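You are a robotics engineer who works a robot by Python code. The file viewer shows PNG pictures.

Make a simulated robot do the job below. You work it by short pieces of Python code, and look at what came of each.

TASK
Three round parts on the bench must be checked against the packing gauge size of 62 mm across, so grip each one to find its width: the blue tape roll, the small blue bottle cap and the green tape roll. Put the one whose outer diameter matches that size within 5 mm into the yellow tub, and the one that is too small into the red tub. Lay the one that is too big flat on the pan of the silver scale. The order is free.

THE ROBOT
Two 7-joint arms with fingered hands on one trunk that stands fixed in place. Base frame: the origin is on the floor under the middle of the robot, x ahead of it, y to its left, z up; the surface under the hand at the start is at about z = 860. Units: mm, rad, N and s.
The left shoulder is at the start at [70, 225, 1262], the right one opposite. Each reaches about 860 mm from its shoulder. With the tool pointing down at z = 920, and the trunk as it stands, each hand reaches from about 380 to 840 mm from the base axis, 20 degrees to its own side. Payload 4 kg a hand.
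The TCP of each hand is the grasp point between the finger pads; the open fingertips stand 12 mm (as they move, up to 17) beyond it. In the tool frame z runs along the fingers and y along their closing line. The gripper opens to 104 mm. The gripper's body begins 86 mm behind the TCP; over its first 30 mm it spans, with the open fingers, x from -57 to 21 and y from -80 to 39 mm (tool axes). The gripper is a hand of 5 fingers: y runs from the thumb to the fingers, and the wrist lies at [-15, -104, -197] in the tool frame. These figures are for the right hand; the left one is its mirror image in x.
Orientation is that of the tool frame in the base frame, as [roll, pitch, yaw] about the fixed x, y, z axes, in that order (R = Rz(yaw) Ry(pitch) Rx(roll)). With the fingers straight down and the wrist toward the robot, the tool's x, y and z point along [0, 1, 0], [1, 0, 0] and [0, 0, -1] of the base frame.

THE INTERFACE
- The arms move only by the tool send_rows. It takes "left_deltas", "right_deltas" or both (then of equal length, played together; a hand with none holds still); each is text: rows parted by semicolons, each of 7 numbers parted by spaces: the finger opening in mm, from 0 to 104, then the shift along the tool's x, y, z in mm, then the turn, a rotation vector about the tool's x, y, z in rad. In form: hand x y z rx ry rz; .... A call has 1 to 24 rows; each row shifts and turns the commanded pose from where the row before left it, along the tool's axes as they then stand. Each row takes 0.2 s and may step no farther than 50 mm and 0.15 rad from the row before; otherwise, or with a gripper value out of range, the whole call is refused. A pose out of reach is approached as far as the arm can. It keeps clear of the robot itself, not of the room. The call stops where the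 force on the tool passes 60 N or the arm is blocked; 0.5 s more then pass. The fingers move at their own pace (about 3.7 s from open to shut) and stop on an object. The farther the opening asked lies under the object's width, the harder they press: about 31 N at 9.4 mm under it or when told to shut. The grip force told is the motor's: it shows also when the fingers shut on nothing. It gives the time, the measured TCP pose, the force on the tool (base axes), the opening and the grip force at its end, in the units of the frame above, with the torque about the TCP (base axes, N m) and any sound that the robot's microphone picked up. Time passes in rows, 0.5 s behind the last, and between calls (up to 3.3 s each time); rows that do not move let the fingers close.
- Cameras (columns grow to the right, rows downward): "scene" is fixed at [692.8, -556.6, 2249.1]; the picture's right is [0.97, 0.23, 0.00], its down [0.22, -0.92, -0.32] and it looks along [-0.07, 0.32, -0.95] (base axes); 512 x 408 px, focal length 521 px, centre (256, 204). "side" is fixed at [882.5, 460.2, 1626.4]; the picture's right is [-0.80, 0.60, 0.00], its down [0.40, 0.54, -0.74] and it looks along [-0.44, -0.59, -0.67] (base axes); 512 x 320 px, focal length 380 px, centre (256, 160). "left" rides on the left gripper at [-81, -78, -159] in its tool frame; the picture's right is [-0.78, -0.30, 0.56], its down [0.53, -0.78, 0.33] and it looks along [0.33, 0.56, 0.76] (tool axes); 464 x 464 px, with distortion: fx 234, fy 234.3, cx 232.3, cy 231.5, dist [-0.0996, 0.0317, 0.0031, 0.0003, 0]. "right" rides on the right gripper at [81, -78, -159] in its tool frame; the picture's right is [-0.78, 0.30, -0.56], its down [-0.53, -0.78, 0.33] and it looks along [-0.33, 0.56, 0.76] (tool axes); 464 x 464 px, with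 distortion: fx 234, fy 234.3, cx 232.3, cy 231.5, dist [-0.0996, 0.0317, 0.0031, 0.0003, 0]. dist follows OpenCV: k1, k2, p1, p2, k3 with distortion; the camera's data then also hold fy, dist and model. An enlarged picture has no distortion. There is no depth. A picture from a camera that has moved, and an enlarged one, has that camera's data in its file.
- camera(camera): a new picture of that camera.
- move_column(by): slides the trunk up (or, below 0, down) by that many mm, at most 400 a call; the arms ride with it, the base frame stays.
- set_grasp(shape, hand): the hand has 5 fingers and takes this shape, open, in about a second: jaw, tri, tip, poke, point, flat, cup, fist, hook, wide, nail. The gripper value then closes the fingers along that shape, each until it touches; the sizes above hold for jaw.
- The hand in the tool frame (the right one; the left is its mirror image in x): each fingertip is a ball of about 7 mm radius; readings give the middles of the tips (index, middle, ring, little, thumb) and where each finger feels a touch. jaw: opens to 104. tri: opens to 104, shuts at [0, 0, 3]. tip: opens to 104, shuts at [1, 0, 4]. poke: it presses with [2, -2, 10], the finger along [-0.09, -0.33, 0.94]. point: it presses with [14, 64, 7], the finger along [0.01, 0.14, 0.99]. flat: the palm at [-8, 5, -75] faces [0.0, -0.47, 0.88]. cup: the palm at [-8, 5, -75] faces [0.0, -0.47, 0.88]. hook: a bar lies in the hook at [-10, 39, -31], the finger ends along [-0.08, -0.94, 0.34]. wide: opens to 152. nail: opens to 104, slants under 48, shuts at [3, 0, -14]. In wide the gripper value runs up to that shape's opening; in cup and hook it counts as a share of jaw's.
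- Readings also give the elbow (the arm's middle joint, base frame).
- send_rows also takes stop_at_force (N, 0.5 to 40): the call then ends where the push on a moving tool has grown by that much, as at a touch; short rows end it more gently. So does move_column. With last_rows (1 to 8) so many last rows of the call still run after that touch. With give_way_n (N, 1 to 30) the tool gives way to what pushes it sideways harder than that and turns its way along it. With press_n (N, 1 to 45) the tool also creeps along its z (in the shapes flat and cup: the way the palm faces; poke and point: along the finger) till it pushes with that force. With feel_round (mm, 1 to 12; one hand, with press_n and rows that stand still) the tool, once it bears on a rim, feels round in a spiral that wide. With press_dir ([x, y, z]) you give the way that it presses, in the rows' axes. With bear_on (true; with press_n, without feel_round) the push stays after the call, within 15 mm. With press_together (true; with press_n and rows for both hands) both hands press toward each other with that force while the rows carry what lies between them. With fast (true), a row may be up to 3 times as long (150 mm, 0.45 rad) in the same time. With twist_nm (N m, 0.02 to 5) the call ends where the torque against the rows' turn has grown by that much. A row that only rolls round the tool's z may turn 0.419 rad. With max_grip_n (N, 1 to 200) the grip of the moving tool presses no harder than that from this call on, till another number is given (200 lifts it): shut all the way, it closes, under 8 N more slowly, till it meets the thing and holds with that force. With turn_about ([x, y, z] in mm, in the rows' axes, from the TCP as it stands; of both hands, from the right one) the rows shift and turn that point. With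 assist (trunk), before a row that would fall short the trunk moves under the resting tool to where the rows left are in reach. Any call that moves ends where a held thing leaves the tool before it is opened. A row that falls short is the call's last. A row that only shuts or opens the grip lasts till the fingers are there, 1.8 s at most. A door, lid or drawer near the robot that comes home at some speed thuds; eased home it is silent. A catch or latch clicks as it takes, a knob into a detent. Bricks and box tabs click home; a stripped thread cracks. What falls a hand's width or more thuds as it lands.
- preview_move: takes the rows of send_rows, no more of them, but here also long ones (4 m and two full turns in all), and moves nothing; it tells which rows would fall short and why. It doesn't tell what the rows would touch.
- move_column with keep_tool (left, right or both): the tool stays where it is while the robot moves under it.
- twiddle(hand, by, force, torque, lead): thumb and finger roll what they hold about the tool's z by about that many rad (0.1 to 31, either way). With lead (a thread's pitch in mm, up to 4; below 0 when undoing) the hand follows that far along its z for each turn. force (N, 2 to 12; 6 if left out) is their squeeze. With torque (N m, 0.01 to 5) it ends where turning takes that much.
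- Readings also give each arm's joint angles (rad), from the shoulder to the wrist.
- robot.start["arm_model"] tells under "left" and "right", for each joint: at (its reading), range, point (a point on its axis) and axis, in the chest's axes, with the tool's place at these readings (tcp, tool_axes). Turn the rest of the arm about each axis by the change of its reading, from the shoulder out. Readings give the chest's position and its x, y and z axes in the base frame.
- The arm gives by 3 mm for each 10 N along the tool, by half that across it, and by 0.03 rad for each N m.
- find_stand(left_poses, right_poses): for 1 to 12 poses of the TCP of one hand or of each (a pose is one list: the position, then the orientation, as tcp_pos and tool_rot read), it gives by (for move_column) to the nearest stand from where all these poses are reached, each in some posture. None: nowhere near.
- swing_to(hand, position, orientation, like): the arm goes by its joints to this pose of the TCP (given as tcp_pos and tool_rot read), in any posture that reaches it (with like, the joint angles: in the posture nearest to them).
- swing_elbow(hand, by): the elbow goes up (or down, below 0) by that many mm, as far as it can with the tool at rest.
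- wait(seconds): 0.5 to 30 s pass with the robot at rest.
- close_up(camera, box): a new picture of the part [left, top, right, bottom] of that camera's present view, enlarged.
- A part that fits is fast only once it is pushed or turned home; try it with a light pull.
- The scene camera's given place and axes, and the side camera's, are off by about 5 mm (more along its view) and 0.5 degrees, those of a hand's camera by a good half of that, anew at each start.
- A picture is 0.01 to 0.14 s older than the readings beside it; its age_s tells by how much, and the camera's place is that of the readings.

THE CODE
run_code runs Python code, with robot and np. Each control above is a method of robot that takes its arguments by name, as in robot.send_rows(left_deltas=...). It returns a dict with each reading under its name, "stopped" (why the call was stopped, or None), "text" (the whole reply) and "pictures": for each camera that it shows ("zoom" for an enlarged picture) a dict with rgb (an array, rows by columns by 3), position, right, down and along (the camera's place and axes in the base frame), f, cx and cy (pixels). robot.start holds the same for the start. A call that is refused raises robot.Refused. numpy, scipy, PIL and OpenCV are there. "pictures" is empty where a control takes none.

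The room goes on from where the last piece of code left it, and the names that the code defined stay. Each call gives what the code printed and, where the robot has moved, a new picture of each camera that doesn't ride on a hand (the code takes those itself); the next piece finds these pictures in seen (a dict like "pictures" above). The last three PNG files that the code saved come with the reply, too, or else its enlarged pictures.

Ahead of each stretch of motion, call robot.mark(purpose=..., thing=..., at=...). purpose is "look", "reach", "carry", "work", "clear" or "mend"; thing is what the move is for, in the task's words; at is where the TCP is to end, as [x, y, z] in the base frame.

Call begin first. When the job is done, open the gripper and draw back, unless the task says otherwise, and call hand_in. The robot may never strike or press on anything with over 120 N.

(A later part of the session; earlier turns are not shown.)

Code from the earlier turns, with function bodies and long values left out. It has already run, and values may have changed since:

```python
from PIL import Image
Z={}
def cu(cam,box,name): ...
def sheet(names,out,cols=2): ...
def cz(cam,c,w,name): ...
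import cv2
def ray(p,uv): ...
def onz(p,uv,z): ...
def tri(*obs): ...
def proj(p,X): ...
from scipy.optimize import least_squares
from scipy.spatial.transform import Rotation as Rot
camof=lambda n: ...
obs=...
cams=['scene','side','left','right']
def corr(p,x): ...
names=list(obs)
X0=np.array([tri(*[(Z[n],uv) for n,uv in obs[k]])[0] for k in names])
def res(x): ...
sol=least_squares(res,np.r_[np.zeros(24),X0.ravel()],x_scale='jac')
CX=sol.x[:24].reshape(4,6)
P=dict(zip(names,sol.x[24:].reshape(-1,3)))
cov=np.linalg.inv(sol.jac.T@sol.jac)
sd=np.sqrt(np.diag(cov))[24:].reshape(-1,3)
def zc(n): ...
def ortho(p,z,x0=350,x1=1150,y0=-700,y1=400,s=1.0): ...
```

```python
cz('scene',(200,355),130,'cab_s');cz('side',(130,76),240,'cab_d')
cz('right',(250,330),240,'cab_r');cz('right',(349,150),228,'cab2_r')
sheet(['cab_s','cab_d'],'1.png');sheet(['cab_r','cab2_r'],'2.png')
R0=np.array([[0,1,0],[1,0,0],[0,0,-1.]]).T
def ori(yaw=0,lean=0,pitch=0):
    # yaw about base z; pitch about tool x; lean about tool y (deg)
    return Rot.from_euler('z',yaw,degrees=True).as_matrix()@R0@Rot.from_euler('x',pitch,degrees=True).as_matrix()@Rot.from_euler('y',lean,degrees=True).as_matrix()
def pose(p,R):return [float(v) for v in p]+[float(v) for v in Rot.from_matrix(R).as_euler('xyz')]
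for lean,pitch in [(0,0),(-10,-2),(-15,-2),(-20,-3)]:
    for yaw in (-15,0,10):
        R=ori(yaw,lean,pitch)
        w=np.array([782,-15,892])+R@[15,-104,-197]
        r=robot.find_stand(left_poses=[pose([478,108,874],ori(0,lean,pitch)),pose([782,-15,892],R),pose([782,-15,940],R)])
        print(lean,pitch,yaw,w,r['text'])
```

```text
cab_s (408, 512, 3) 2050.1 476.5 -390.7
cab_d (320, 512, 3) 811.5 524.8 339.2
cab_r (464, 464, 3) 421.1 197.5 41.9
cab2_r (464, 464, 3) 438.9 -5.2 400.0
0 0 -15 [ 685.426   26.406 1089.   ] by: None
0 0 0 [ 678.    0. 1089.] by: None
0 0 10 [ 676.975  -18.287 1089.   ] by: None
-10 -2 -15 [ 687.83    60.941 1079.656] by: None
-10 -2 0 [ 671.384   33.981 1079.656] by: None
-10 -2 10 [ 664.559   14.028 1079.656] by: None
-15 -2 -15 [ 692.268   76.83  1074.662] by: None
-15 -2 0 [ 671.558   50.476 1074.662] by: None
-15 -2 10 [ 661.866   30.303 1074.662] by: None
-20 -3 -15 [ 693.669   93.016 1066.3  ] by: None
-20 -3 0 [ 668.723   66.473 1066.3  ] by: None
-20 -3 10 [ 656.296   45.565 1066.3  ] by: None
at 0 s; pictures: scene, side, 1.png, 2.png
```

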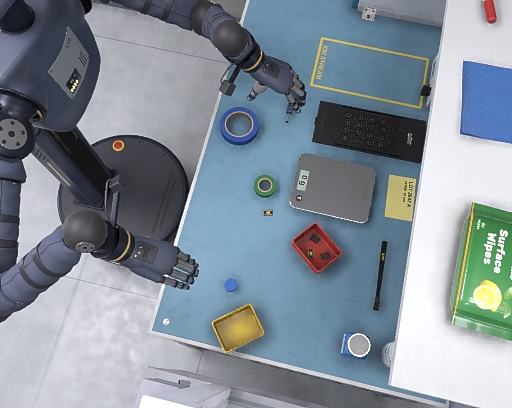

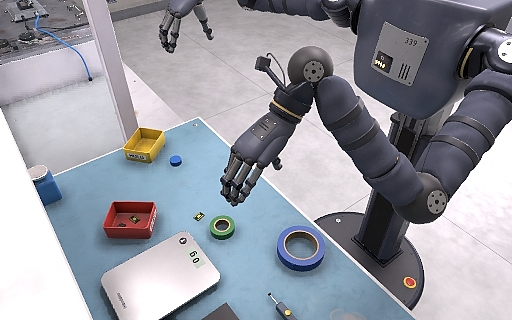

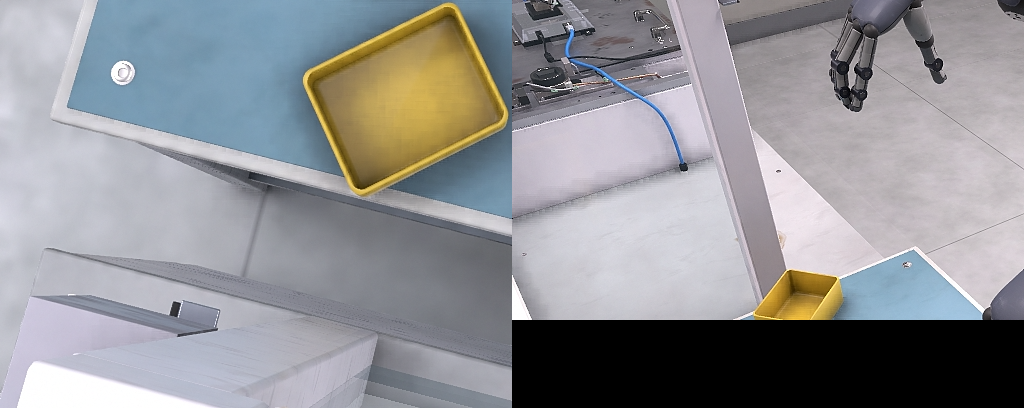

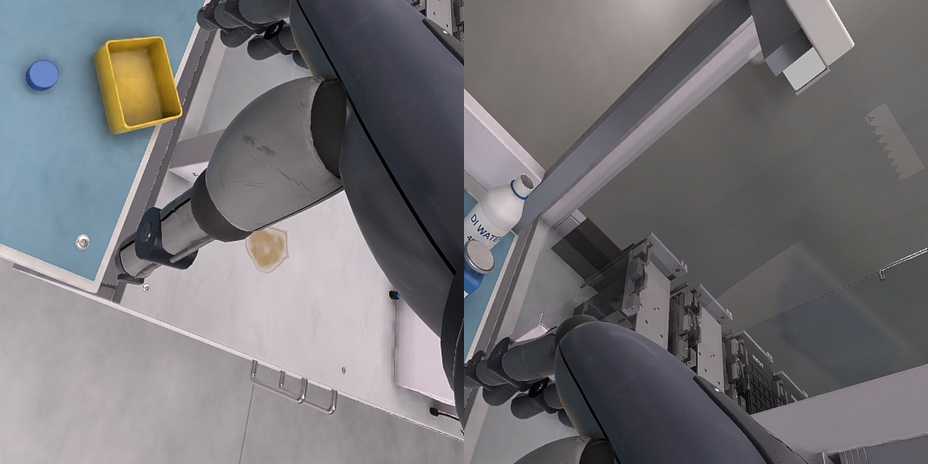

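```python
print('cab corner',tri((zc('cab_s'),(46,248)),(zc('cab_r'),(112,301))))
print('post foot',tri((zc('cab_s'),(295,313)),(zc('cab_r'),(167,168))))
for uv in [(668-512,0),(755-512,305),(712-512,0),(780-512,270)]:
    o,d=ray(zc('cab_d'),uv);print([ (o+d*(y-o[1])/d[1]).round() for y in(-590,-620)])
for hand in['left','right']:
  sg=-1 if hand=='left' else 1
  for p in ([478,108,874],[782,-15,892],[782,-15,940],[760,-15,892]):
    out=[]
    for lean,pitch in [(0,0),(15,2),(20,3)]:
        for yaw in (20,0,-15):
            R=ori(yaw*sg,-lean*sg,-pitch)
            w=np.array(p)+R@[-15*sg,-104,-197]
            R=ori(yaw*sg,lean*sg,-pitch)
            w=np.array(p)+R@[-15*sg,-104,-197]
            r=robot.find_stand(**{hand+'_poses':[pose(p,R)]})
            out.append((lean,yaw,int(np.linalg.norm(w[:2]-[70,-225*sg])),r['by']))
    print(hand,p,out)
```

```text
cab corner (array([ 387.3, -602.2,  727. ]), [2.8, 2.8])
post foot (array([ 574.5, -599.2,  761. ]), [5.9, 5.9])
[array([ 642., -590., 1281.]), array([ 635., -620., 1271.])]
[array([ 646., -590.,  811.]), array([ 640., -620.,  787.])]
[array([ 591., -590., 1270.]), array([ 583., -620., 1260.])]
[array([ 594., -590.,  856.]), array([ 586., -620.,  834.])]
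left [478, 108, 874] [(0, 20, 322, 0.0), (0, 0, 320, 0.0), (0, -15, 330, 0.0), (15, 20, 327, 0.0), (15, 0, 301, 0.0), (15, -15, 296, 0.0), (20, 20, 329, 0.0), (20, 0, 296, 0.0), (20, -15, 285, 0.0)]
left [782, -15, 892] [(0, 20, 647, None), (0, 0, 648, None), (0, -15, 658, None), (15, 20, 646, None), (15, 0, 626, None), (15, -15, 623, None), (20, 20, 645, None), (20, 0, 619, None), (20, -15, 611, None)]
left [782, -15, 940] [(0, 20, 647, None), (0, 0, 648, None), (0, -15, 658, None), (15, 20, 646, None), (15, 0, 626, None), (15, -15, 623, None), (20, 20, 645, None), (20, 0, 619, None), (20, -15, 611, None)]
left [760, -15, 892] [(0, 20, 626, None), (0, 0, 627, None), (0, -15, 637, None), (15, 20, 624, None), (15, 0, 605, -200.0), (15, -15, 602, -200.0), (20, 20, 624, None), (20, 0, 598, -200.0), (20, -15, 591, -200.0)]
right [478, 108, 874] [(0, 20, 423, 0.0), (0, 0, 439, 0.0), (0, -15, 459, 0.0), (15, 20, 401, 0.0), (15, 0, 400, 0.0), (15, -15, 412, 0.0), (20, 20, 394, 0.0), (20, 0, 387, 0.0), (20, -15, 396, 0.0)]
right [782, -15, 892] [(0, 20, 639, None), (0, 0, 638, None), (0, -15, 647, None), (15, 20, 640, None), (15, 0, 618, None), (15, -15, 613, None), (20, 20, 640, None), (20, 0, 612, None), (20, -15, 603, -200.0)]
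right [782, -15, 940] [(0, 20, 639, None), (0, 0, 638, None), (0, -15, 647, None), (15, 20, 640, None), (15, 0, 618, None), (15, -15, 613, None), (20, 20, 640, None), (20, 0, 612, None), (20, -15, 603, -100.0)]
right [760, -15, 892] [(0, 20, 618, None), (0, 0, 617, None), (0, -15, 626, None), (15, 20, 618, None), (15, 0, 597, -200.0), (15, -15, 592, -200.0), (20, 20, 618, None), (20, 0, 590, -200.0), (20, -15, 582, -200.0)]
at 0 s; pictures: scene, side
```

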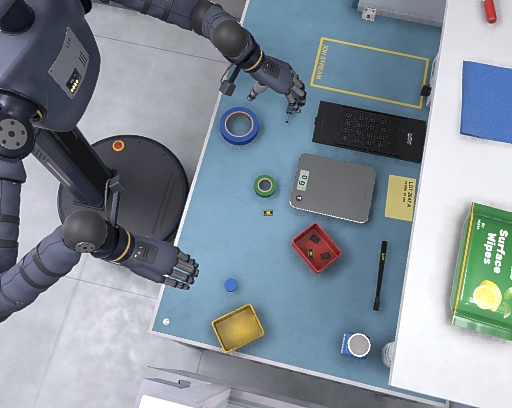

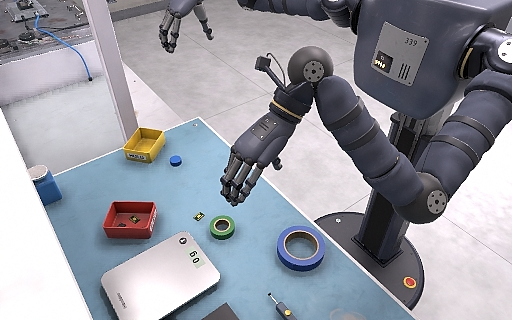

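```python
S={'r':robot.start}
def cur(hand):
    r=S['r'];return np.array(r[hand+'_tcp_pos'],float),Rot.from_euler('xyz',r[hand+'_tool_rot']).as_matrix()
def torows(p0,R0_,pts):
    rows=[];p,R=np.array(p0,float),R0_
    for q,Q,g in pts:
        q=np.array(q,float);d=R.T@(q-p);w=Rot.from_matrix(R.T@Q).as_rotvec()
        rows.append('%.1f %.2f %.2f %.2f %.4f %.4f %.4f'%(g,*d,*w));p,R=q,Q
    return '; '.join(rows)
def prev(hand,pts):
    p,R=cur(hand);return robot.preview_move(**{hand+'_deltas':torows(p,R,pts)})
for lean,pitch,yaw in [(0,0,-10),(-10,-2,5),(-15,-2,10),(-20,-3,15),(-25,-4,20)]:
    Rg=ori(0,lean,pitch);Rp=ori(yaw,lean,pitch)
    r=prev('left',[([478,108,930],Rg,100),([478,108,874],Rg,100),([478,108,940],Rg,100),([782,-15,930],Rp,100),([782,-15,892],Rp,100)])
    print(lean,pitch,yaw,r['text'])
r=prev('right',[([569,-350,930],ori(0),100),([569,-350,872],ori(0),100),([569,-350,940],ori(0),100),([767,-205,940],ori(0),100),([767,-205,878],ori(0),100)]);print(r['text'])
```

```text
0 0 -10 left hand would fall short: row 4, 5 (row 4: the arm is stretched; short by 18.0 mm and 0.017 rad; no clear posture reaches the last pose from here; with assist the robot looks for a place from which the rows are in reach)
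left fingertips at the last pose, as now bent (base frame): [[837.0, -29.0, 890.0], [841.0, -12.0, 889.0], [844.0, 4.0, 893.0], [844.0, 20.0, 912.0], [722.0, -3.0, 891.0]]
-10 -2 5 left hand would fall short: row 4, 5 (row 4: the arm is stretched; short by 4.0 mm and 0.0 rad; the last pose is in reach with the trunk moved by -50.0 mm; with assist the robot looks for a place from which the rows are in reach)
left fingertips at the last pose, as now bent (base frame): [[839.0, -14.0, 893.0], [839.0, 3.0, 889.0], [838.0, 20.0, 890.0], [833.0, 38.0, 906.0], [722.0, -18.0, 889.0]]
-15 -2 10 left hand would fall short: row 5 (row 5: the arm is stretched; short by 26.0 mm and 0.0 rad; the last pose is in reach with the trunk moved by -50.0 mm; with assist the robot looks for a place from which the rows are in reach)
left fingertips at the last pose, as now bent (base frame): [[839.0, -9.0, 893.0], [837.0, 7.0, 888.0], [835.0, 24.0, 887.0], [828.0, 43.0, 902.0], [723.0, -24.0, 889.0]]
-20 -3 15 every row is in reach
left fingertips at the last pose, as now bent (base frame): [[838.0, -4.0, 895.0], [836.0, 11.0, 888.0], [832.0, 28.0, 886.0], [823.0, 47.0, 899.0], [724.0, -29.0, 888.0]]
-25 -4 20 every row is in reach
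left fingertips at the last pose, as now bent (base frame): [[837.0, 1.0, 896.0], [834.0, 15.0, 888.0], [829.0, 32.0, 885.0], [818.0, 51.0, 896.0], [726.0, -34.0, 887.0]]
every row is in reach
right fingertips at the last pose, as now bent (base frame): [[825.0, -200.0, 876.0], [826.0, -217.0, 875.0], [826.0, -234.0, 879.0], [824.0, -249.0, 898.0], [708.0, -206.0, 877.0]]
at 0 s; pictures: scene, side
```

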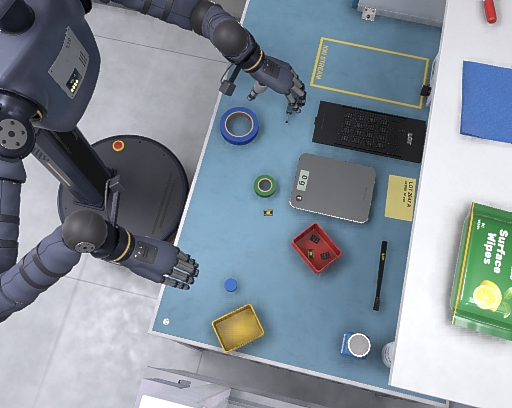

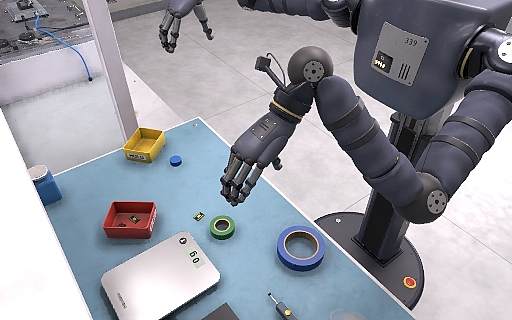

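```python
from scipy.spatial.transform import Slerp
def path(p0,R0_,way,R1,g,vmax=38,acc=12,blend=35,rot=(0,1),vend=4):
    # polyline with rounded corners, eased speed; turn spread over the share rot of the way
    W=[np.array(p0,float)]+[np.array(w,float) for w in way];pts=[W[0]]
    for i in range(1,len(W)-1):
        a,b,c=W[i-1],W[i],W[i+1]
        la,lc=np.linalg.norm(a-b),np.linalg.norm(c-b)
        ra=min(blend,la*(.6 if i==1 else .5));rc=min(blend,lc*(.6 if i==len(W)-2 else .5))
        s,e=b+(a-b)/la*ra,b+(c-b)/lc*rc
        for t in np.linspace(0,1,15):pts.append((1-t)**2*s+2*t*(1-t)*b+t*t*e)
    pts.append(W[-1]);pts=np.array(pts)
    L=np.r_[0,np.cumsum(np.linalg.norm(np.diff(pts,axis=0),axis=1))];T=L[-1]
    ss=np.linspace(0,T,600);Pp=np.stack([np.interp(ss,L,pts[:,k]) for k in range(3)],1);ds=ss[1]
    u=np.clip((ss/T-rot[0])/(rot[1]-rot[0]),0,1);u=u*u*(3-2*u)
    ang=np.linalg.norm(Rot.from_matrix(R0_.T@R1).as_rotvec())
    from scipy.ndimage import gaussian_filter1d as gf
    tg=gf(np.gradient(Pp,ds,axis=0),max(3/ds,1),axis=0,mode='nearest');kap=np.linalg.norm(np.gradient(tg,ds,axis=0),axis=1)
    v=np.minimum(vmax,np.sqrt(acc/np.maximum(kap,1e-6)));v=np.minimum(v,0.12/np.maximum(np.gradient(u,ds)*ang,1e-9))
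    v[0]=3;v[-1]=vend
    for i in range(1,600):v[i]=min(v[i],np.sqrt(v[i-1]**2+2*acc*ds))
    for i in range(598,-1,-1):v[i]=min(v[i],np.sqrt(v[i+1]**2+2*acc*.7*ds))
    t=np.r_[0,np.cumsum(ds*2/(v[1:]+v[:-1]))];n=int(np.ceil(t[-1]))
    sl=Slerp([0,1],Rot.from_matrix([R0_,R1]));out=[]
    for k in range(1,n+1):
        s=np.interp(t[-1]*k/n,t,ss)
        out.append((np.array([np.interp(s,ss,Pp[:,j]) for j in range(3)]),sl(float(np.clip(np.interp(s,ss,u),0,1))).as_matrix(),g(s/T) if callable(g) else g))
    return out
def show(r,hand):
    S['r']=r
    print('t',r['time'],'stopped',r['stopped'],'chest',r.get('chest position'))
    for l in r['text'].split('\n'):
        if l.startswith(hand) or not l.startswith(('left','right','time','chest','trunk')):print('  ',l)
def send(hand,pts,**kw):
    p,R=cur(hand);r=robot.send_rows(**{hand+'_deltas':torows(p,R,pts)},**kw);show(r,hand);return r
def plan(hand,way,R1,g,**kw):
    p,R=cur(hand);return path(p,R,way,R if R1 is None else R1,g,**kw)
Rg=ori(0,-15,-2)
robot.mark(purpose='reach',thing='blue tape roll',at=[478,109,875])
show(robot.set_grasp(shape='wide',hand='left'),'left')
show(robot.move_column(by=-110),'left')
pts=plan('left',[[478,109,965],[478,109,915]],Rg,140,rot=(0,.85))
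pv=prev('left',pts);print(len(pts),pv['text'])
if 'every row is in reach' in pv['text']:
    send('left',pts)
    Z['p_l']=robot.camera(camera='left')['pictures']['left']
    Image.fromarray(Z['p_l']['rgb']).resize((928,928),Image.LANCZOS).save('1.png')
```

```text
t 0.9 stopped None chest [0.6, 0.6, 1261.6]
   left_tcp_pos: [586.5, 57.9, 1129.5]
   left_tool_rot: [3.141, 0.0, 1.57]
   left_force: [-0.2, -0.3, 0.8]
   left_ft_torque: [0.0, -0.02, 0.0]
   left_opening: 149.4
   left_finger_force: 0.0
   left_shape: wide
   left_fingertips: [[-6.6, 80.5, -12.2], [11.3, 82.6, -12.1], [28.0, 78.9, -12.5], [45.3, 72.9, -33.1], [-0.4, -83.2, -13.7]]
   left_joint angles: [1.051, 0.161, -0.654, 1.745, 0.394, -1.958, 0.733]
   left_elbow: [361.8, 268.2, 1112.1]
t 2.8 stopped None chest [-0.6, 0.1, 1153.4]
   left_tcp_pos: [586.2, 59.4, 1020.1]
   left_tool_rot: [3.141, 0.0, 1.57]
   left_force: [-0.5, -0.1, -0.4]
   left_ft_torque: [0.02, 0.05, -0.01]
   left_opening: 151.8
   left_finger_force: 0.2
   left_shape: wide
   left_fingertips: [[-5.7, 83.4, -15.1], [11.5, 82.3, -13.2], [28.4, 82.4, -17.0], [45.1, 74.4, -35.0], [0.1, -83.8, -15.6]]
   left_joint angles: [1.052, 0.159, -0.653, 1.742, 0.394, -1.958, 0.731]
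   left_elbow: [362.7, 264.7, 1004.5]
9 every row is in reach
left fingertips at the last pose, as now bent (base frame): [[559.0, 107.0, 934.0], [560.0, 123.0, 928.0], [560.0, 141.0, 927.0], [551.0, 162.0, 940.0], [393.0, 113.0, 927.0]]
t 5.0 stopped None chest [-0.5, -0.5, 1152.5]
   left_tcp_pos: [476.7, 109.9, 912.6]
   left_tool_rot: [3.108, 0.258, 1.56]
   left_force: [0.3, -0.4, 0.0]
   left_ft_torque: [0.01, -0.03, -0.03]
   left_opening: 140.3
   left_finger_force: 0.0
   left_shape: wide
   left_fingertips: [[-6.5, 75.7, -9.2], [10.7, 76.7, -7.8], [28.3, 78.3, -11.8], [43.8, 73.0, -32.8], [-0.3, -78.2, -8.5]]
   left_joint angles: [0.62, 0.632, -0.675, 2.274, 0.562, -1.606, 1.068]
   left_elbow: [240.6, 408.5, 936.9]
   left joints allow a turn about the tool's z of: [4.189, -0.524]
at 5 s; pictures: scene, side, 1.png
```

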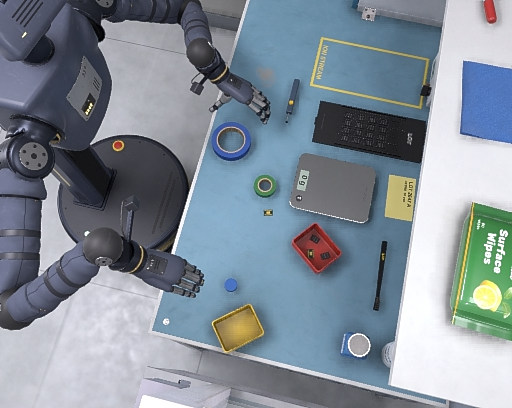

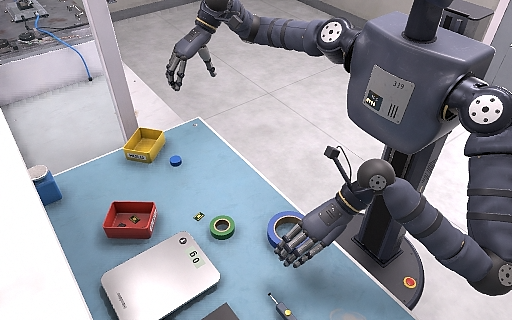

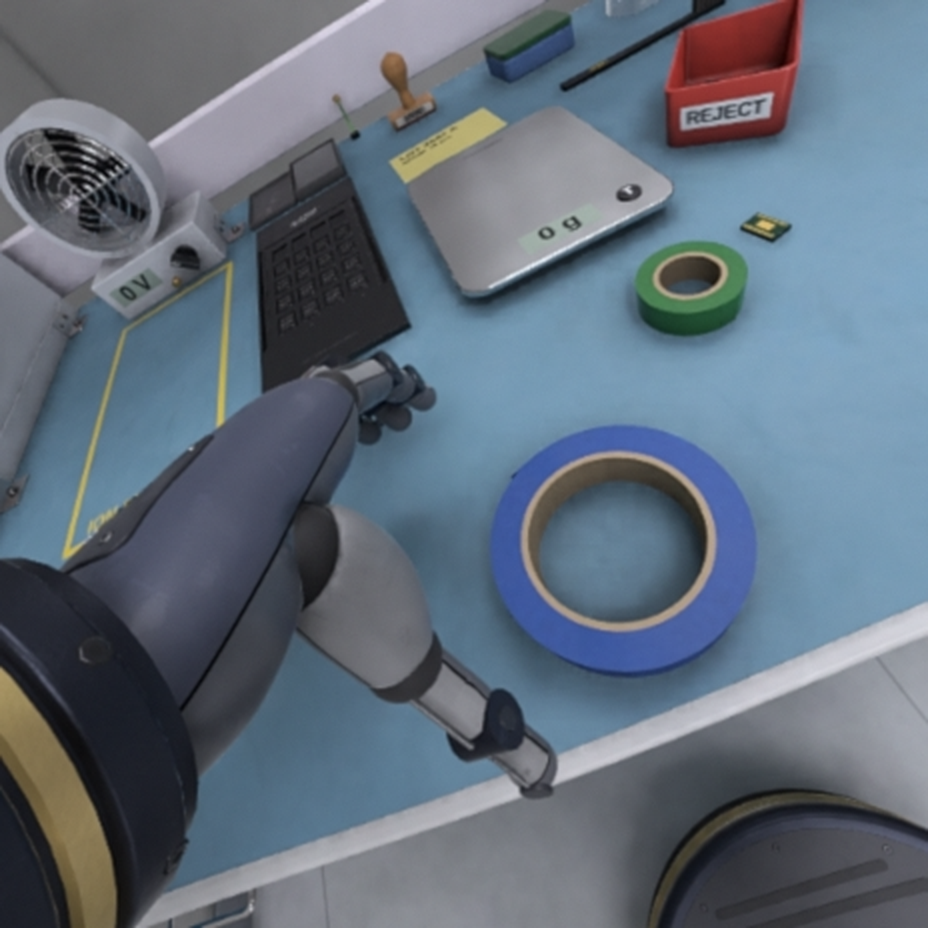

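```python
cz('scene',(231,142),80,'blue2_s');cz('side',(287,232),80,'blue2_d');cz('left',(312,274),150,'blue2_l');cz('left',(350,125),110,'green2_l')
sheet(['blue2_s','blue2_d'],'1.png');sheet(['blue2_l','green2_l'],'2.png')
```

```text
blue2_s (408, 512, 3) 3329.0 415.9 600.5
blue2_d (320, 512, 3) 2434.5 57.6 -300.8
blue2_l (464, 464, 3) 683.8 -13.8 101.6
green2_l (464, 464, 3) 877.8 -238.4 659.8
at 5 s; pictures: 1.png, 2.png
```

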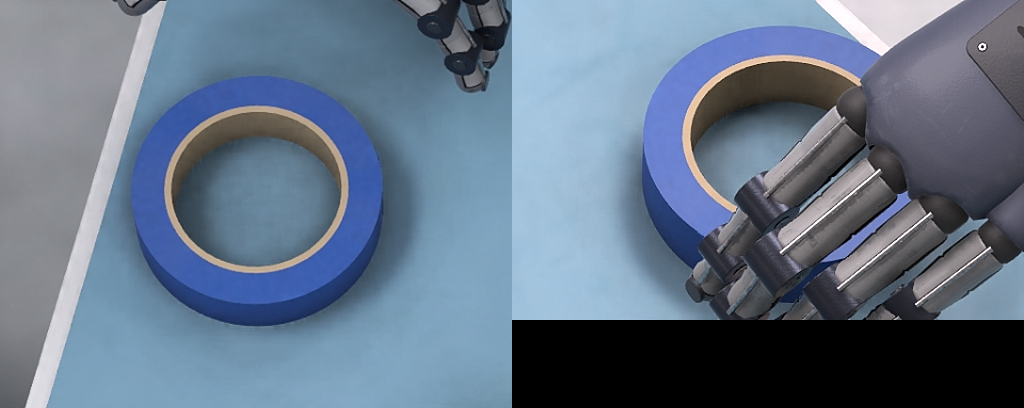

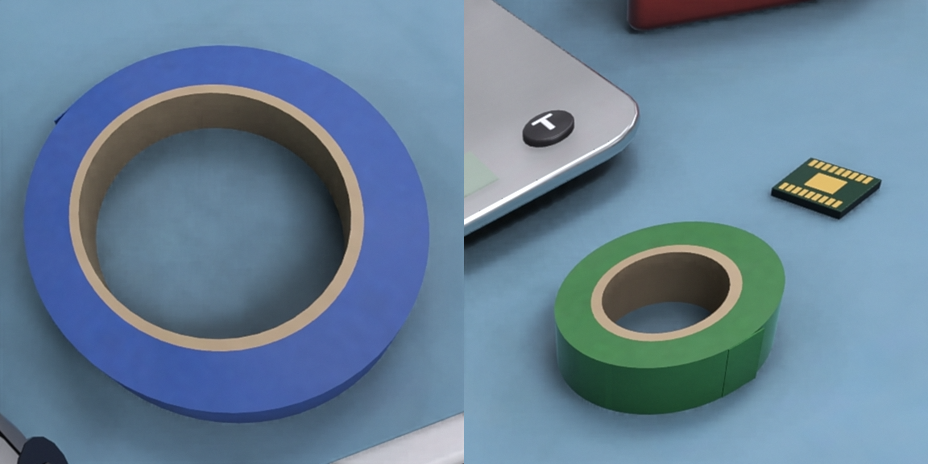

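```python
def circ(p,uvs,z):
    Q=np.array([onz(p,uv,z)[:2] for uv in uvs])
    s=np.linalg.lstsq(np.c_[2*Q,np.ones(len(Q))],(Q**2).sum(1),rcond=None)[0]
    return s[:2],2*np.sqrt(s[2]+s[:2]@s[:2])
def hc(n):
    # hand-camera correction carried in the camera's own axes
    p=Z[n];c=camof(n);p0=robot.start['pictures'][c];x=CX[cams.index(c)]
    M=np.array([p['right'],p['down'],p['along']]).T@np.array([p0['right'],p0['down'],p0['along']])
    return corr(p,np.r_[M@x[:3],M@x[3:]])
print(onz(zc('blue2_s'),(256.5,189),884))
for f in (hc,Z.get):
    print(circ(f('blue2_l'),[(24,225),(220,45),(429,232),(230,412)],884),circ(f('blue2_l'),[(69,215),(215,85),(364,220),(218,351)],884))
    print('green',circ(f('green2_l'),[(591-464,302),(743-464,284),(678-464,244.5),(655-464,341.5)],878.6),'chip',onz(f('green2_l'),(827-464,184),862.7),'T',onz(f('green2_l'),(548-464,126),879.8))
```

```text
[467.203  52.252 884.   ]
(array([469.356,  54.818]), np.float64(113.32399550511288)) (array([469.14 ,  54.929]), np.float64(83.08404385766089))
green (array([594.288, -60.141]), np.float64(41.364802954823865)) chip [ 619.421 -131.573  862.7  ] T [694.93  -76.562 879.8  ]
(array([469.51 ,  53.726]), np.float64(113.8973674479762)) (array([469.288,  53.846]), np.float64(83.50393976660907))
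green (array([595.67, -61.41]), np.float64(41.6313504679091)) chip [ 621.244 -133.184  862.7  ] T [697.056 -77.578 879.8  ]
at 5 s; pictures: none, as the robot has not moved
```

```python
robot.mark(purpose='reach',thing='blue tape roll',at=[469,50,875])
pts=plan('left',[[469.3,50,912],[469.3,50,875]],Rg,140,blend=22,vmax=25,acc=10)
pv=prev('left',pts);print(len(pts),pv['text'])
if 'every row is in reach' in pv['text']:
    send('left',pts)
    Z['p_l']=robot.camera(camera='left')['pictures']['left']
    Image.fromarray(Z['p_l']['rgb']).resize((928,928),Image.LANCZOS).save('1.png')
def tips(hand):
    p,R=cur(hand);return (np.array(S['r'][hand+'_fingertips'])@R.T+p).round(1)
print(tips('left'))
```

```text
7 every row is in reach
left fingertips at the last pose, as now bent (base frame): [[545.0, 46.0, 891.0], [547.0, 62.0, 886.0], [547.0, 80.0, 885.0], [542.0, 101.0, 901.0], [392.0, 52.0, 884.0]]
t 6.9 stopped None chest [-0.5, -0.6, 1152.5]
   left_tcp_pos: [469.9, 49.6, 877.0]
   left_tool_rot: [3.105, 0.267, 1.56]
   left_force: [-1.0, -0.4, 0.8]
   left_ft_torque: [-0.03, 0.04, 0.01]
   left_opening: 140.3
   left_finger_force: 0.1
   left_shape: wide
   left_fingertips: [[-6.5, 75.7, -9.2], [10.7, 76.7, -7.8], [28.3, 78.3, -11.8], [43.8, 73.0, -32.8], [-0.3, -78.2, -8.5]]
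   left_joint angles: [0.593, 0.483, -0.833, 2.215, 0.363, -1.595, 1.136]
   left_elbow: [248.4, 365.1, 912.3]
   left joints allow a turn about the tool's z of: [4.189, -0.524]
[[545.2  45.7 890.3]
 [546.4  61.9 884.4]
 [548.   79.9 883.7]
 [542.2 100.4 899.6]
 [391.5  51.6 882.5]]
at 7 s; pictures: scene, side, 1.png
```

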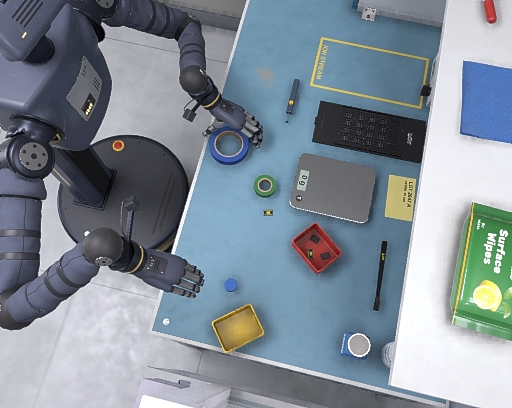

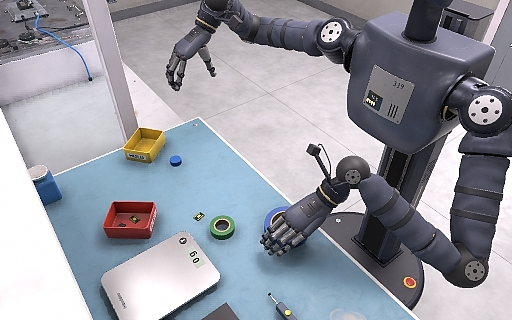

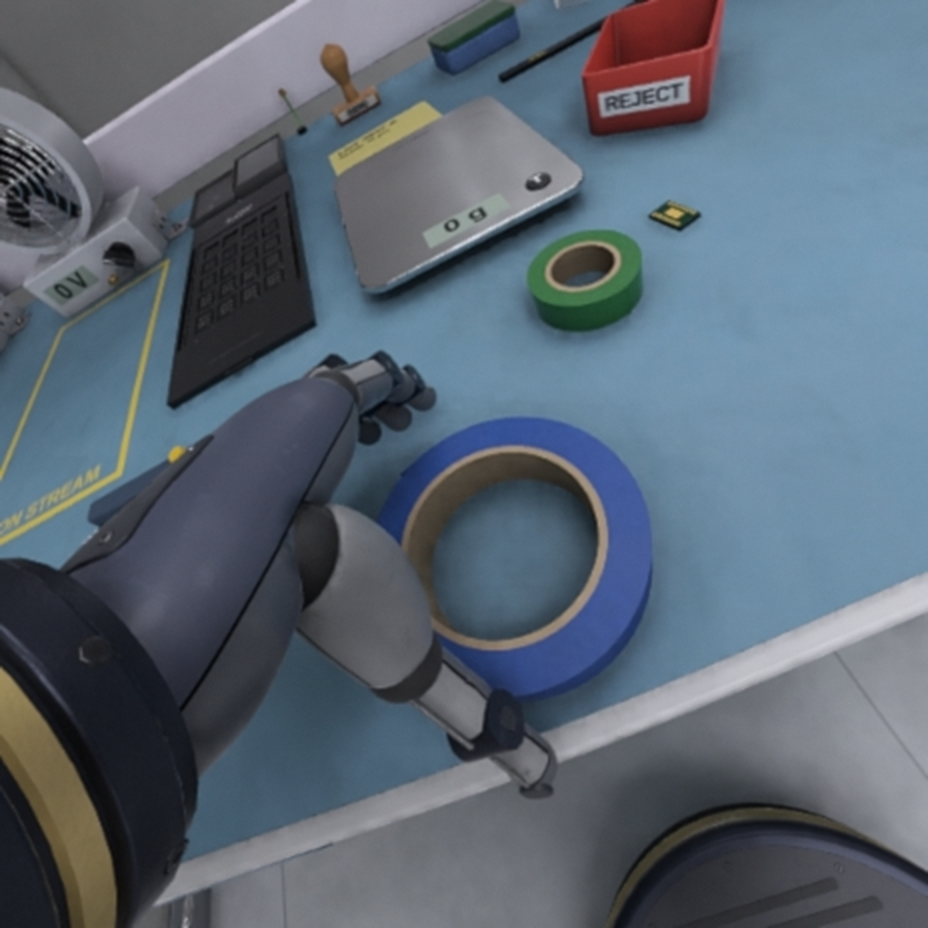

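```python
cz('scene',(231,142),80,'blue3_s');cz('left',(258,278),160,'blue3_l');cz('side',(287,232),80,'blue3_d')
sheet(['blue3_s','blue3_l'],'1.png');sheet(['blue3_d'],'2.png',1)
```

```text
blue3_s (408, 512, 3) 3329.0 415.9 600.5
blue3_l (464, 464, 3) 653.9 156.2 96.6
blue3_d (320, 512, 3) 2434.5 57.6 -300.8
at 7 s; pictures: 1.png, 2.png
```

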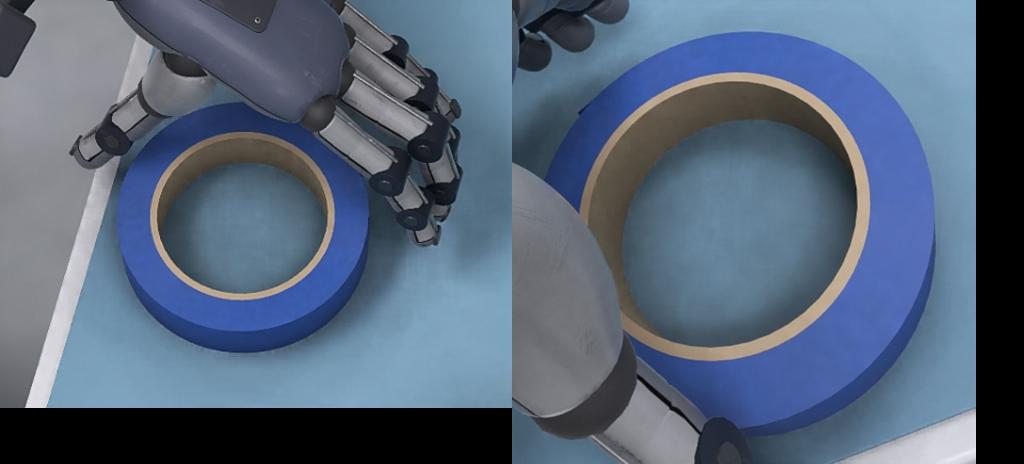

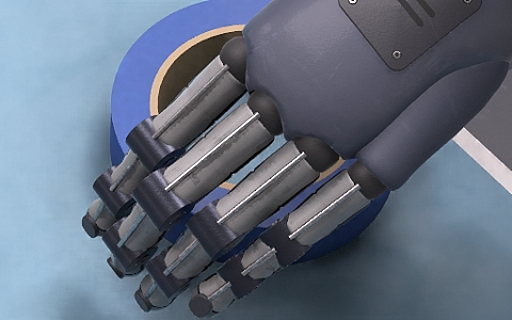

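```python
print(onz(zc('blue3_s'),(242.5,215.5),884))
c3,d3=circ(hc('blue3_l'),[(870-512,205),(737-512,72),(705-512,361),(581-512,205)],884);print(c3,d3)
CMD={'left':(np.array([470.3,49.3,877.2]),cur('left')[1])}
def cmd(hand):
    p,R=cur(hand)
    if hand in CMD and np.linalg.norm(CMD[hand][0]-p)<3.5:return (CMD[hand][0]+p)/2,R
    return p,R
def plan(hand,way,R1,g,**kw):
    p,R=cmd(hand);return path(p,R,way,R if R1 is None else R1,g,**kw)
def prev(hand,pts):
    p,R=cmd(hand);return robot.preview_move(**{hand+'_deltas':torows(p,R,pts)})
def send(hand,pts,**kw):
    p,R=cmd(hand);r=robot.send_rows(**{hand+'_deltas':torows(p,R,pts)},**kw)
    if r['stopped']:CMD.pop(hand,None)
    else:CMD[hand]=(np.array(pts[-1][0],float),pts[-1][1])
    show(r,hand);return r
tg=np.array([c3[0],c3[1]-4,873.5])
assert np.linalg.norm(tg[:2]-[466,36])<5
robot.mark(purpose='reach',thing='blue tape roll',at=[float(v) for v in tg])
send('left',plan('left',[tg],Rg,132,vmax=12,acc=8))
print(tips('left'))
cz('scene',(231,142),80,'blue4_s');cz('left',(240,282),170,'blue4_l')
sheet(['blue4_s','blue4_l'],'1.png')
```

```text
[464.34   38.177 884.   ]
[467.724  37.794] 83.20859304541368
t 8.1 stopped None chest [-0.5, -0.5, 1152.4]
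   left_tcp_pos: [465.4, 33.7, 874.7]
   left_tool_rot: [3.108, 0.258, 1.563]
   left_force: [0.9, 0.0, 0.2]
   left_ft_torque: [0.0, -0.01, 0.0]
   left_opening: 132.0
   left_finger_force: 0.1
   left_shape: wide
   left_fingertips: [[-5.3, 72.2, -6.4], [10.1, 73.3, -5.5], [27.7, 72.0, -8.2], [42.4, 70.3, -28.8], [0.3, -73.1, -5.9]]
   left_joint angles: [0.602, 0.436, -0.869, 2.201, 0.321, -1.625, 1.15]
   left_elbow: [253.8, 352.8, 907.0]
   left joints allow a turn about the tool's z of: [4.189, -0.524]
[[537.3  30.3 884.6]
 [538.6  44.9 879.8]
 [537.3  62.6 877.9]
 [535.1  82.1 894. ]
 [392.2  35.4 878. ]]
blue4_s (408, 512, 3) 3329.0 415.9 600.5
blue4_l (464, 464, 3) 614.2 210.6 93.7
at 8 s; pictures: scene, side, 1.png
```

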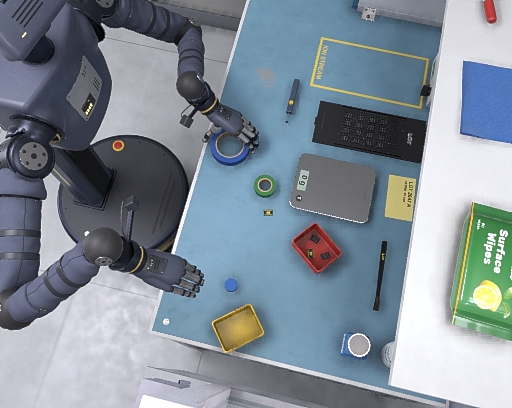

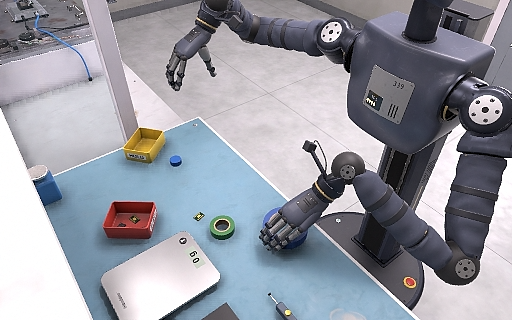

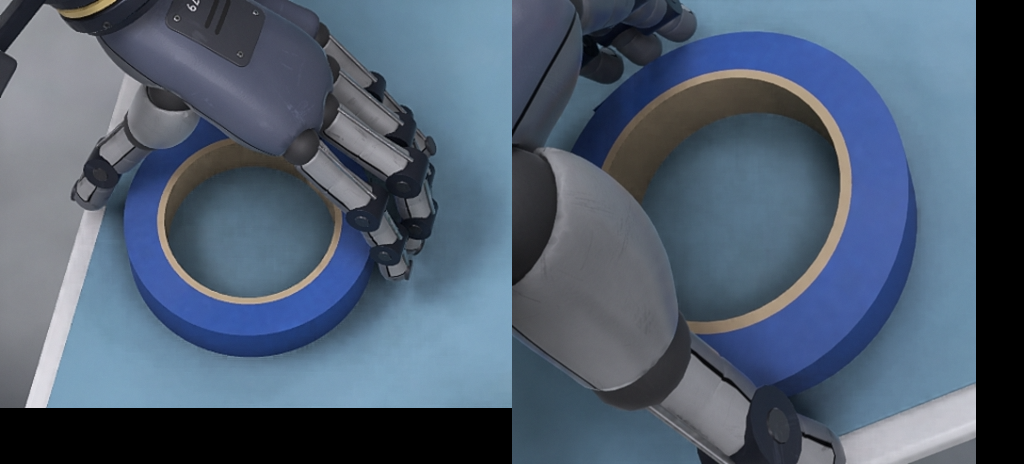

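```python
print(onz(zc('blue4_s'),(249.5,219.5),884))
c4,d4=circ(hc('blue4_l'),[(851-512,182),(744-512,69),(704-512,334),(602-512,164)],884);print(c4,d4)
tg=np.array([469,33,873.3])
robot.mark(purpose='work',thing='blue tape roll: grip it to find its width',at=[float(v) for v in tg])
p,R=cmd('left')
send('left',[(tg,R,122),(tg,R,95),(tg,R,95),(tg,R,95)],max_grip_n=18)
print(tips('left'))
cz('scene',(231,142),80,'blue5_s');cz('left',(240,282),230,'blue5_l');cz('side',(285,232),80,'blue5_d')
sheet(['blue5_s','blue5_l','blue5_d'],'1.png')
```

```text
[467.876  37.007 884.   ]
[469.705  36.323] 83.60010839800593
t 10.2 stopped None chest [-1.6, 0.4, 1150.9]
   left_tcp_pos: [467.5, 32.4, 875.6]
   left_tool_rot: [3.102, 0.26, 1.558]
   left_force: [-3.0, 0.3, 4.8]
   left_mean force: [-2.56, 0.5, 3.86]
   left_ft_torque: [0.04, 0.1, -0.05]
   left_opening: 100.1
   left_finger_force: 14.4
   left_shape: wide
   left_fingertips: [[-6.8, 63.6, 0.2], [11.0, 62.4, 2.2], [26.7, 58.6, -0.3], [42.3, 54.9, -18.1], [-1.5, -59.3, 1.1]]
   left_touch: [[-6.1, 57.8, -7.7], [10.6, 58.3, 1.9], [26.3, 51.4, -0.2], -, [-1.9, -51.8, -12.0]]
   left_joint angles: [0.604, 0.435, -0.869, 2.196, 0.319, -1.62, 1.148]
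   left_elbow: [253.8, 352.8, 907.0]
   left joints allow a turn about the tool's z of: [4.189, -0.524]
[[531.   25.6 879.6]
 [530.1  42.3 873. ]
 [526.4  58.1 871.3]
 [522.2  77.8 884.3]
 [408.3  30.8 872.7]]
blue5_s (408, 512, 3) 3329.0 415.9 600.5
blue5_l (464, 464, 3) 445.6 216.1 129.4
blue5_d (320, 512, 3) 2434.5 70.4 -300.8
at 10 s; pictures: scene, side, 1.png
```

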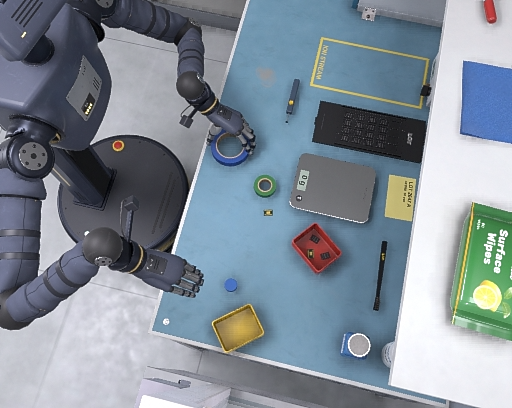

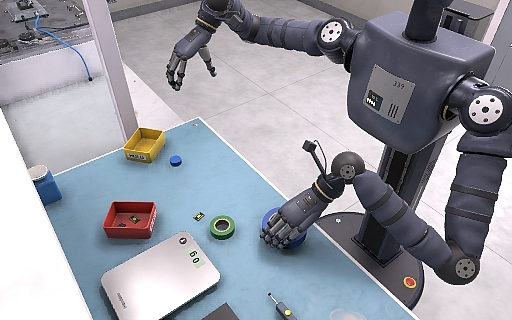

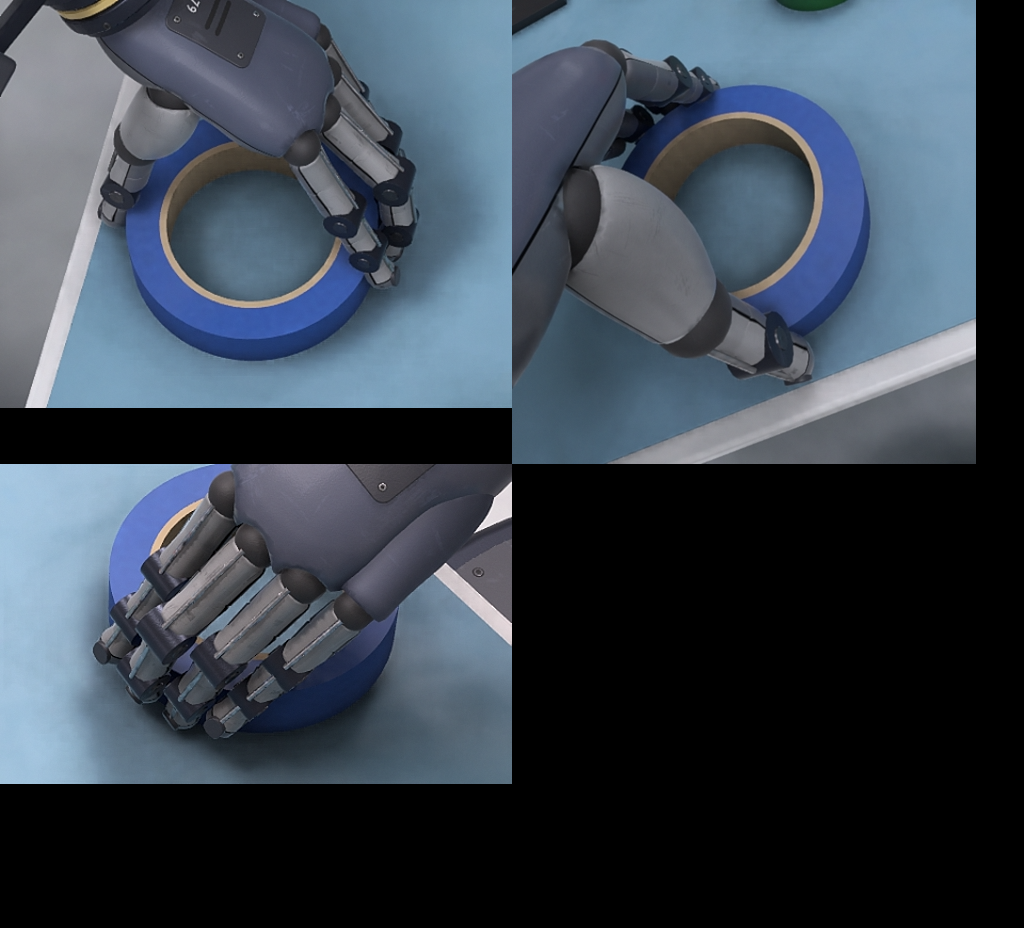

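```python
p,R=cmd('left')
Rp=Rot.from_euler('z',10,degrees=True).as_matrix()@R
robot.mark(purpose='carry',thing='blue tape roll',at=[784,-21,893])
pre=[(p+[0,0,2],R,85),(p+[0,0,7],R,85)]
pts=pre+path(p+[0,0,7],R,[[p[0],p[1],935],[784,-21,935],[784,-21,908]],Rp,85,vmax=34,acc=8,blend=35,rot=(.1,.9))
pv=prev('left',pts+[([784,-21,888],Rp,85)]);print(len(pts),pv['text'])
if 'every row is in reach' in pv['text']:
    send('left',pts)
    print(tips('left'))
    cz('scene',(325,180),120,'b6_s');cz('left',(240,260),300,'b6_l');cz('side',(165,265),160,'b6_d')
    sheet(['b6_s','b6_l','b6_d'],'1.png')
```

```text
20 every row is in reach
left fingertips at the last pose, as now bent (base frame): [[850.0, -14.0, 891.0], [845.0, 2.0, 884.0], [839.0, 17.0, 882.0], [832.0, 36.0, 895.0], [728.0, -30.0, 884.0]]
t 14.7 stopped None chest [0.8, -1.0, 1151.1]
   left_tcp_pos: [786.5, -20.5, 906.6]
   left_tool_rot: [3.105, 0.258, 1.74]
   left_force: [-1.3, 1.0, -0.6]
   left_ft_torque: [0.03, -0.02, -0.02]
   left_opening: 100.8
   left_finger_force: 18.0
   left_shape: wide
   left_fingertips: [[-6.6, 62.9, -0.1], [11.3, 62.6, 2.7], [27.7, 56.9, 1.2], [42.3, 54.9, -18.1], [-0.9, -58.9, 0.6]]
   left_touch: [[-6.2, 58.8, -7.7], [9.3, 57.9, 2.5], [25.0, 51.7, 0.8], -, [-1.8, -51.8, -11.7]]
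   left_joint angles: [1.333, -0.133, -0.983, 0.475, 0.607, -0.958, 0.869]
   left_elbow: [388.2, 167.8, 1088.4]
   left joints allow a turn about the tool's z of: [0.698, -0.175]
[[849.4 -15.6 910.6]
 [846.4   0.7 903.3]
 [838.   15.7 900.4]
 [832.2  34.  915.2]
 [728.8 -32.  904.2]]
b6_s (408, 512, 3) 2221.1 -38.4 306.4
b6_l (464, 464, 3) 337.6 219.9 188.6
b6_d (320, 512, 3) 1217.3 547.2 -176.0
at 15 s; pictures: scene, side, 1.png
```

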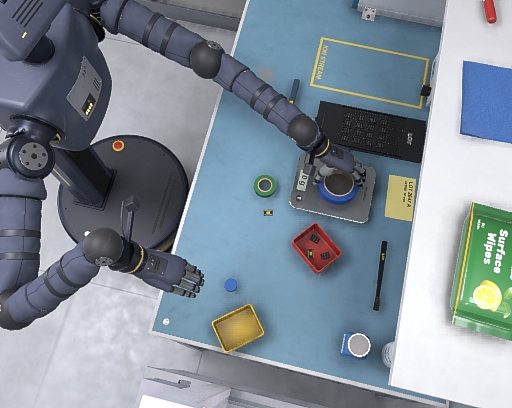

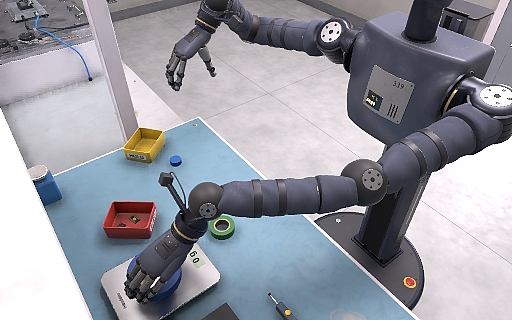

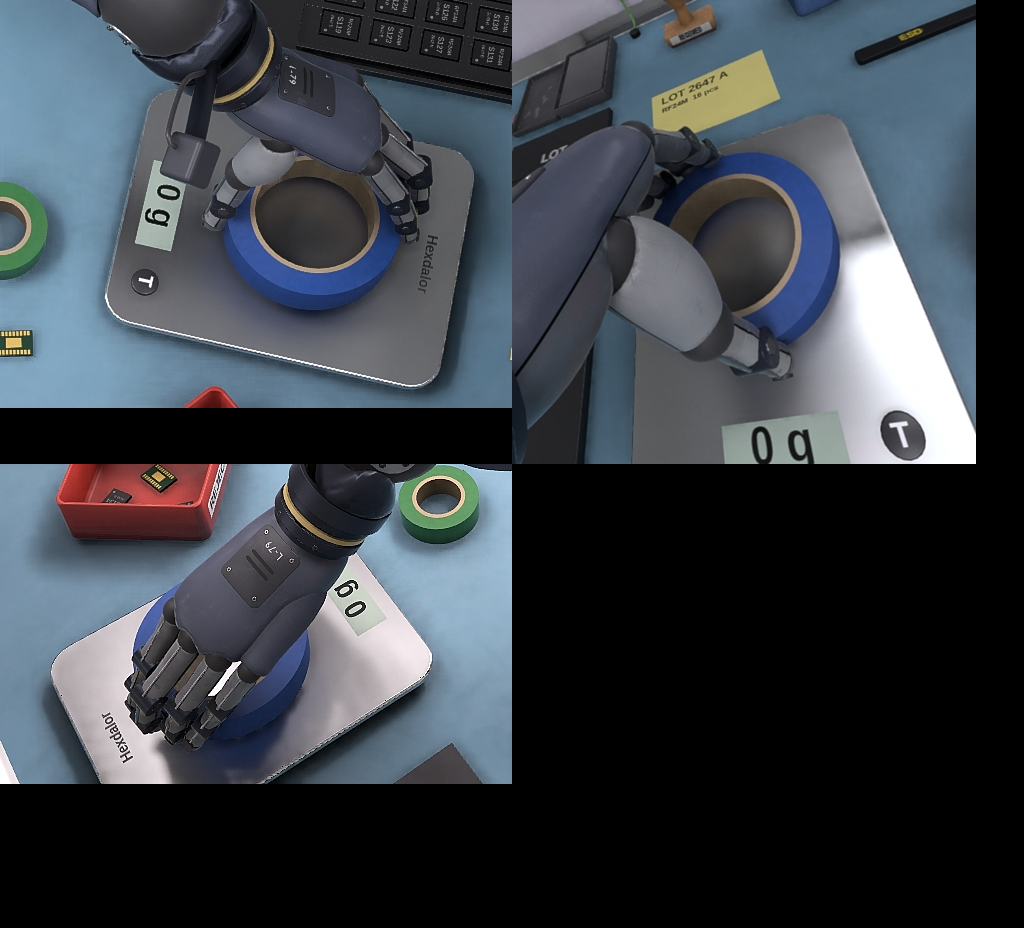

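```python
p,R=cmd('left')
robot.mark(purpose='carry',thing='blue tape roll',at=[786,-21,892])
pts=[(np.array([p[0],p[1],z]),R,85) for z in (903,899,896,894,892.5,891,890)]
send('left',pts,stop_at_force=4)
print(tips('left'))
cz('scene',(325,180),120,'b6_s');cz('left',(240,260),300,'b6_l');cz('side',(165,265),160,'b6_d')
sheet(['b6_s','b6_l','b6_d'],'1.png')
```

```text
t 16.7 stopped stopped in row 7 (left hand): the force on the tool changed by as much as was asked; the commanded pose now lies on the row's line, as far along as the tool got chest [0.1, -1.2, 1151.9]
   left_tcp_pos: [786.9, -19.1, 893.3]
   left_tool_rot: [3.106, 0.255, 1.739]
   left_force: [0.0, -0.2, 0.5]
   left_ft_torque: [0.11, 0.0, -0.01]
   left_opening: 100.8
   left_finger_force: 18.0
   left_shape: wide
   left_fingertips: [[-7.6, 61.9, -0.5], [11.3, 62.6, 2.7], [27.7, 56.9, 1.2], [42.3, 54.9, -18.1], [-0.9, -58.9, 0.6]]
   left_touch: [[-5.7, 57.2, -6.9], [9.6, 58.3, 3.4], [26.2, 51.6, 0.8], -, [-1.6, -52.6, -10.3]]
   left_joint angles: [1.375, -0.119, -1.251, 0.443, 0.838, -0.89, 0.925]
   left_elbow: [388.8, 165.4, 1094.0]
   left joints allow a turn about the tool's z of: [0.524, -0.175]
   stopped in row 7 (left hand): the force on the tool changed by as much as was asked; the commanded pose now lies on the row's line, as far along as the tool got
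[[849.  -15.3 897.8]
 [846.9   2.1 890. ]
 [838.5  17.1 887.1]
 [832.7  35.3 902. ]
 [729.1 -30.5 890.9]]
b6_s (408, 512, 3) 2221.1 -38.4 306.4
b6_l (464, 464, 3) 337.6 219.9 188.6
b6_d (320, 512, 3) 1217.3 547.2 -176.0
at 17 s; pictures: scene, side, 1.png
```

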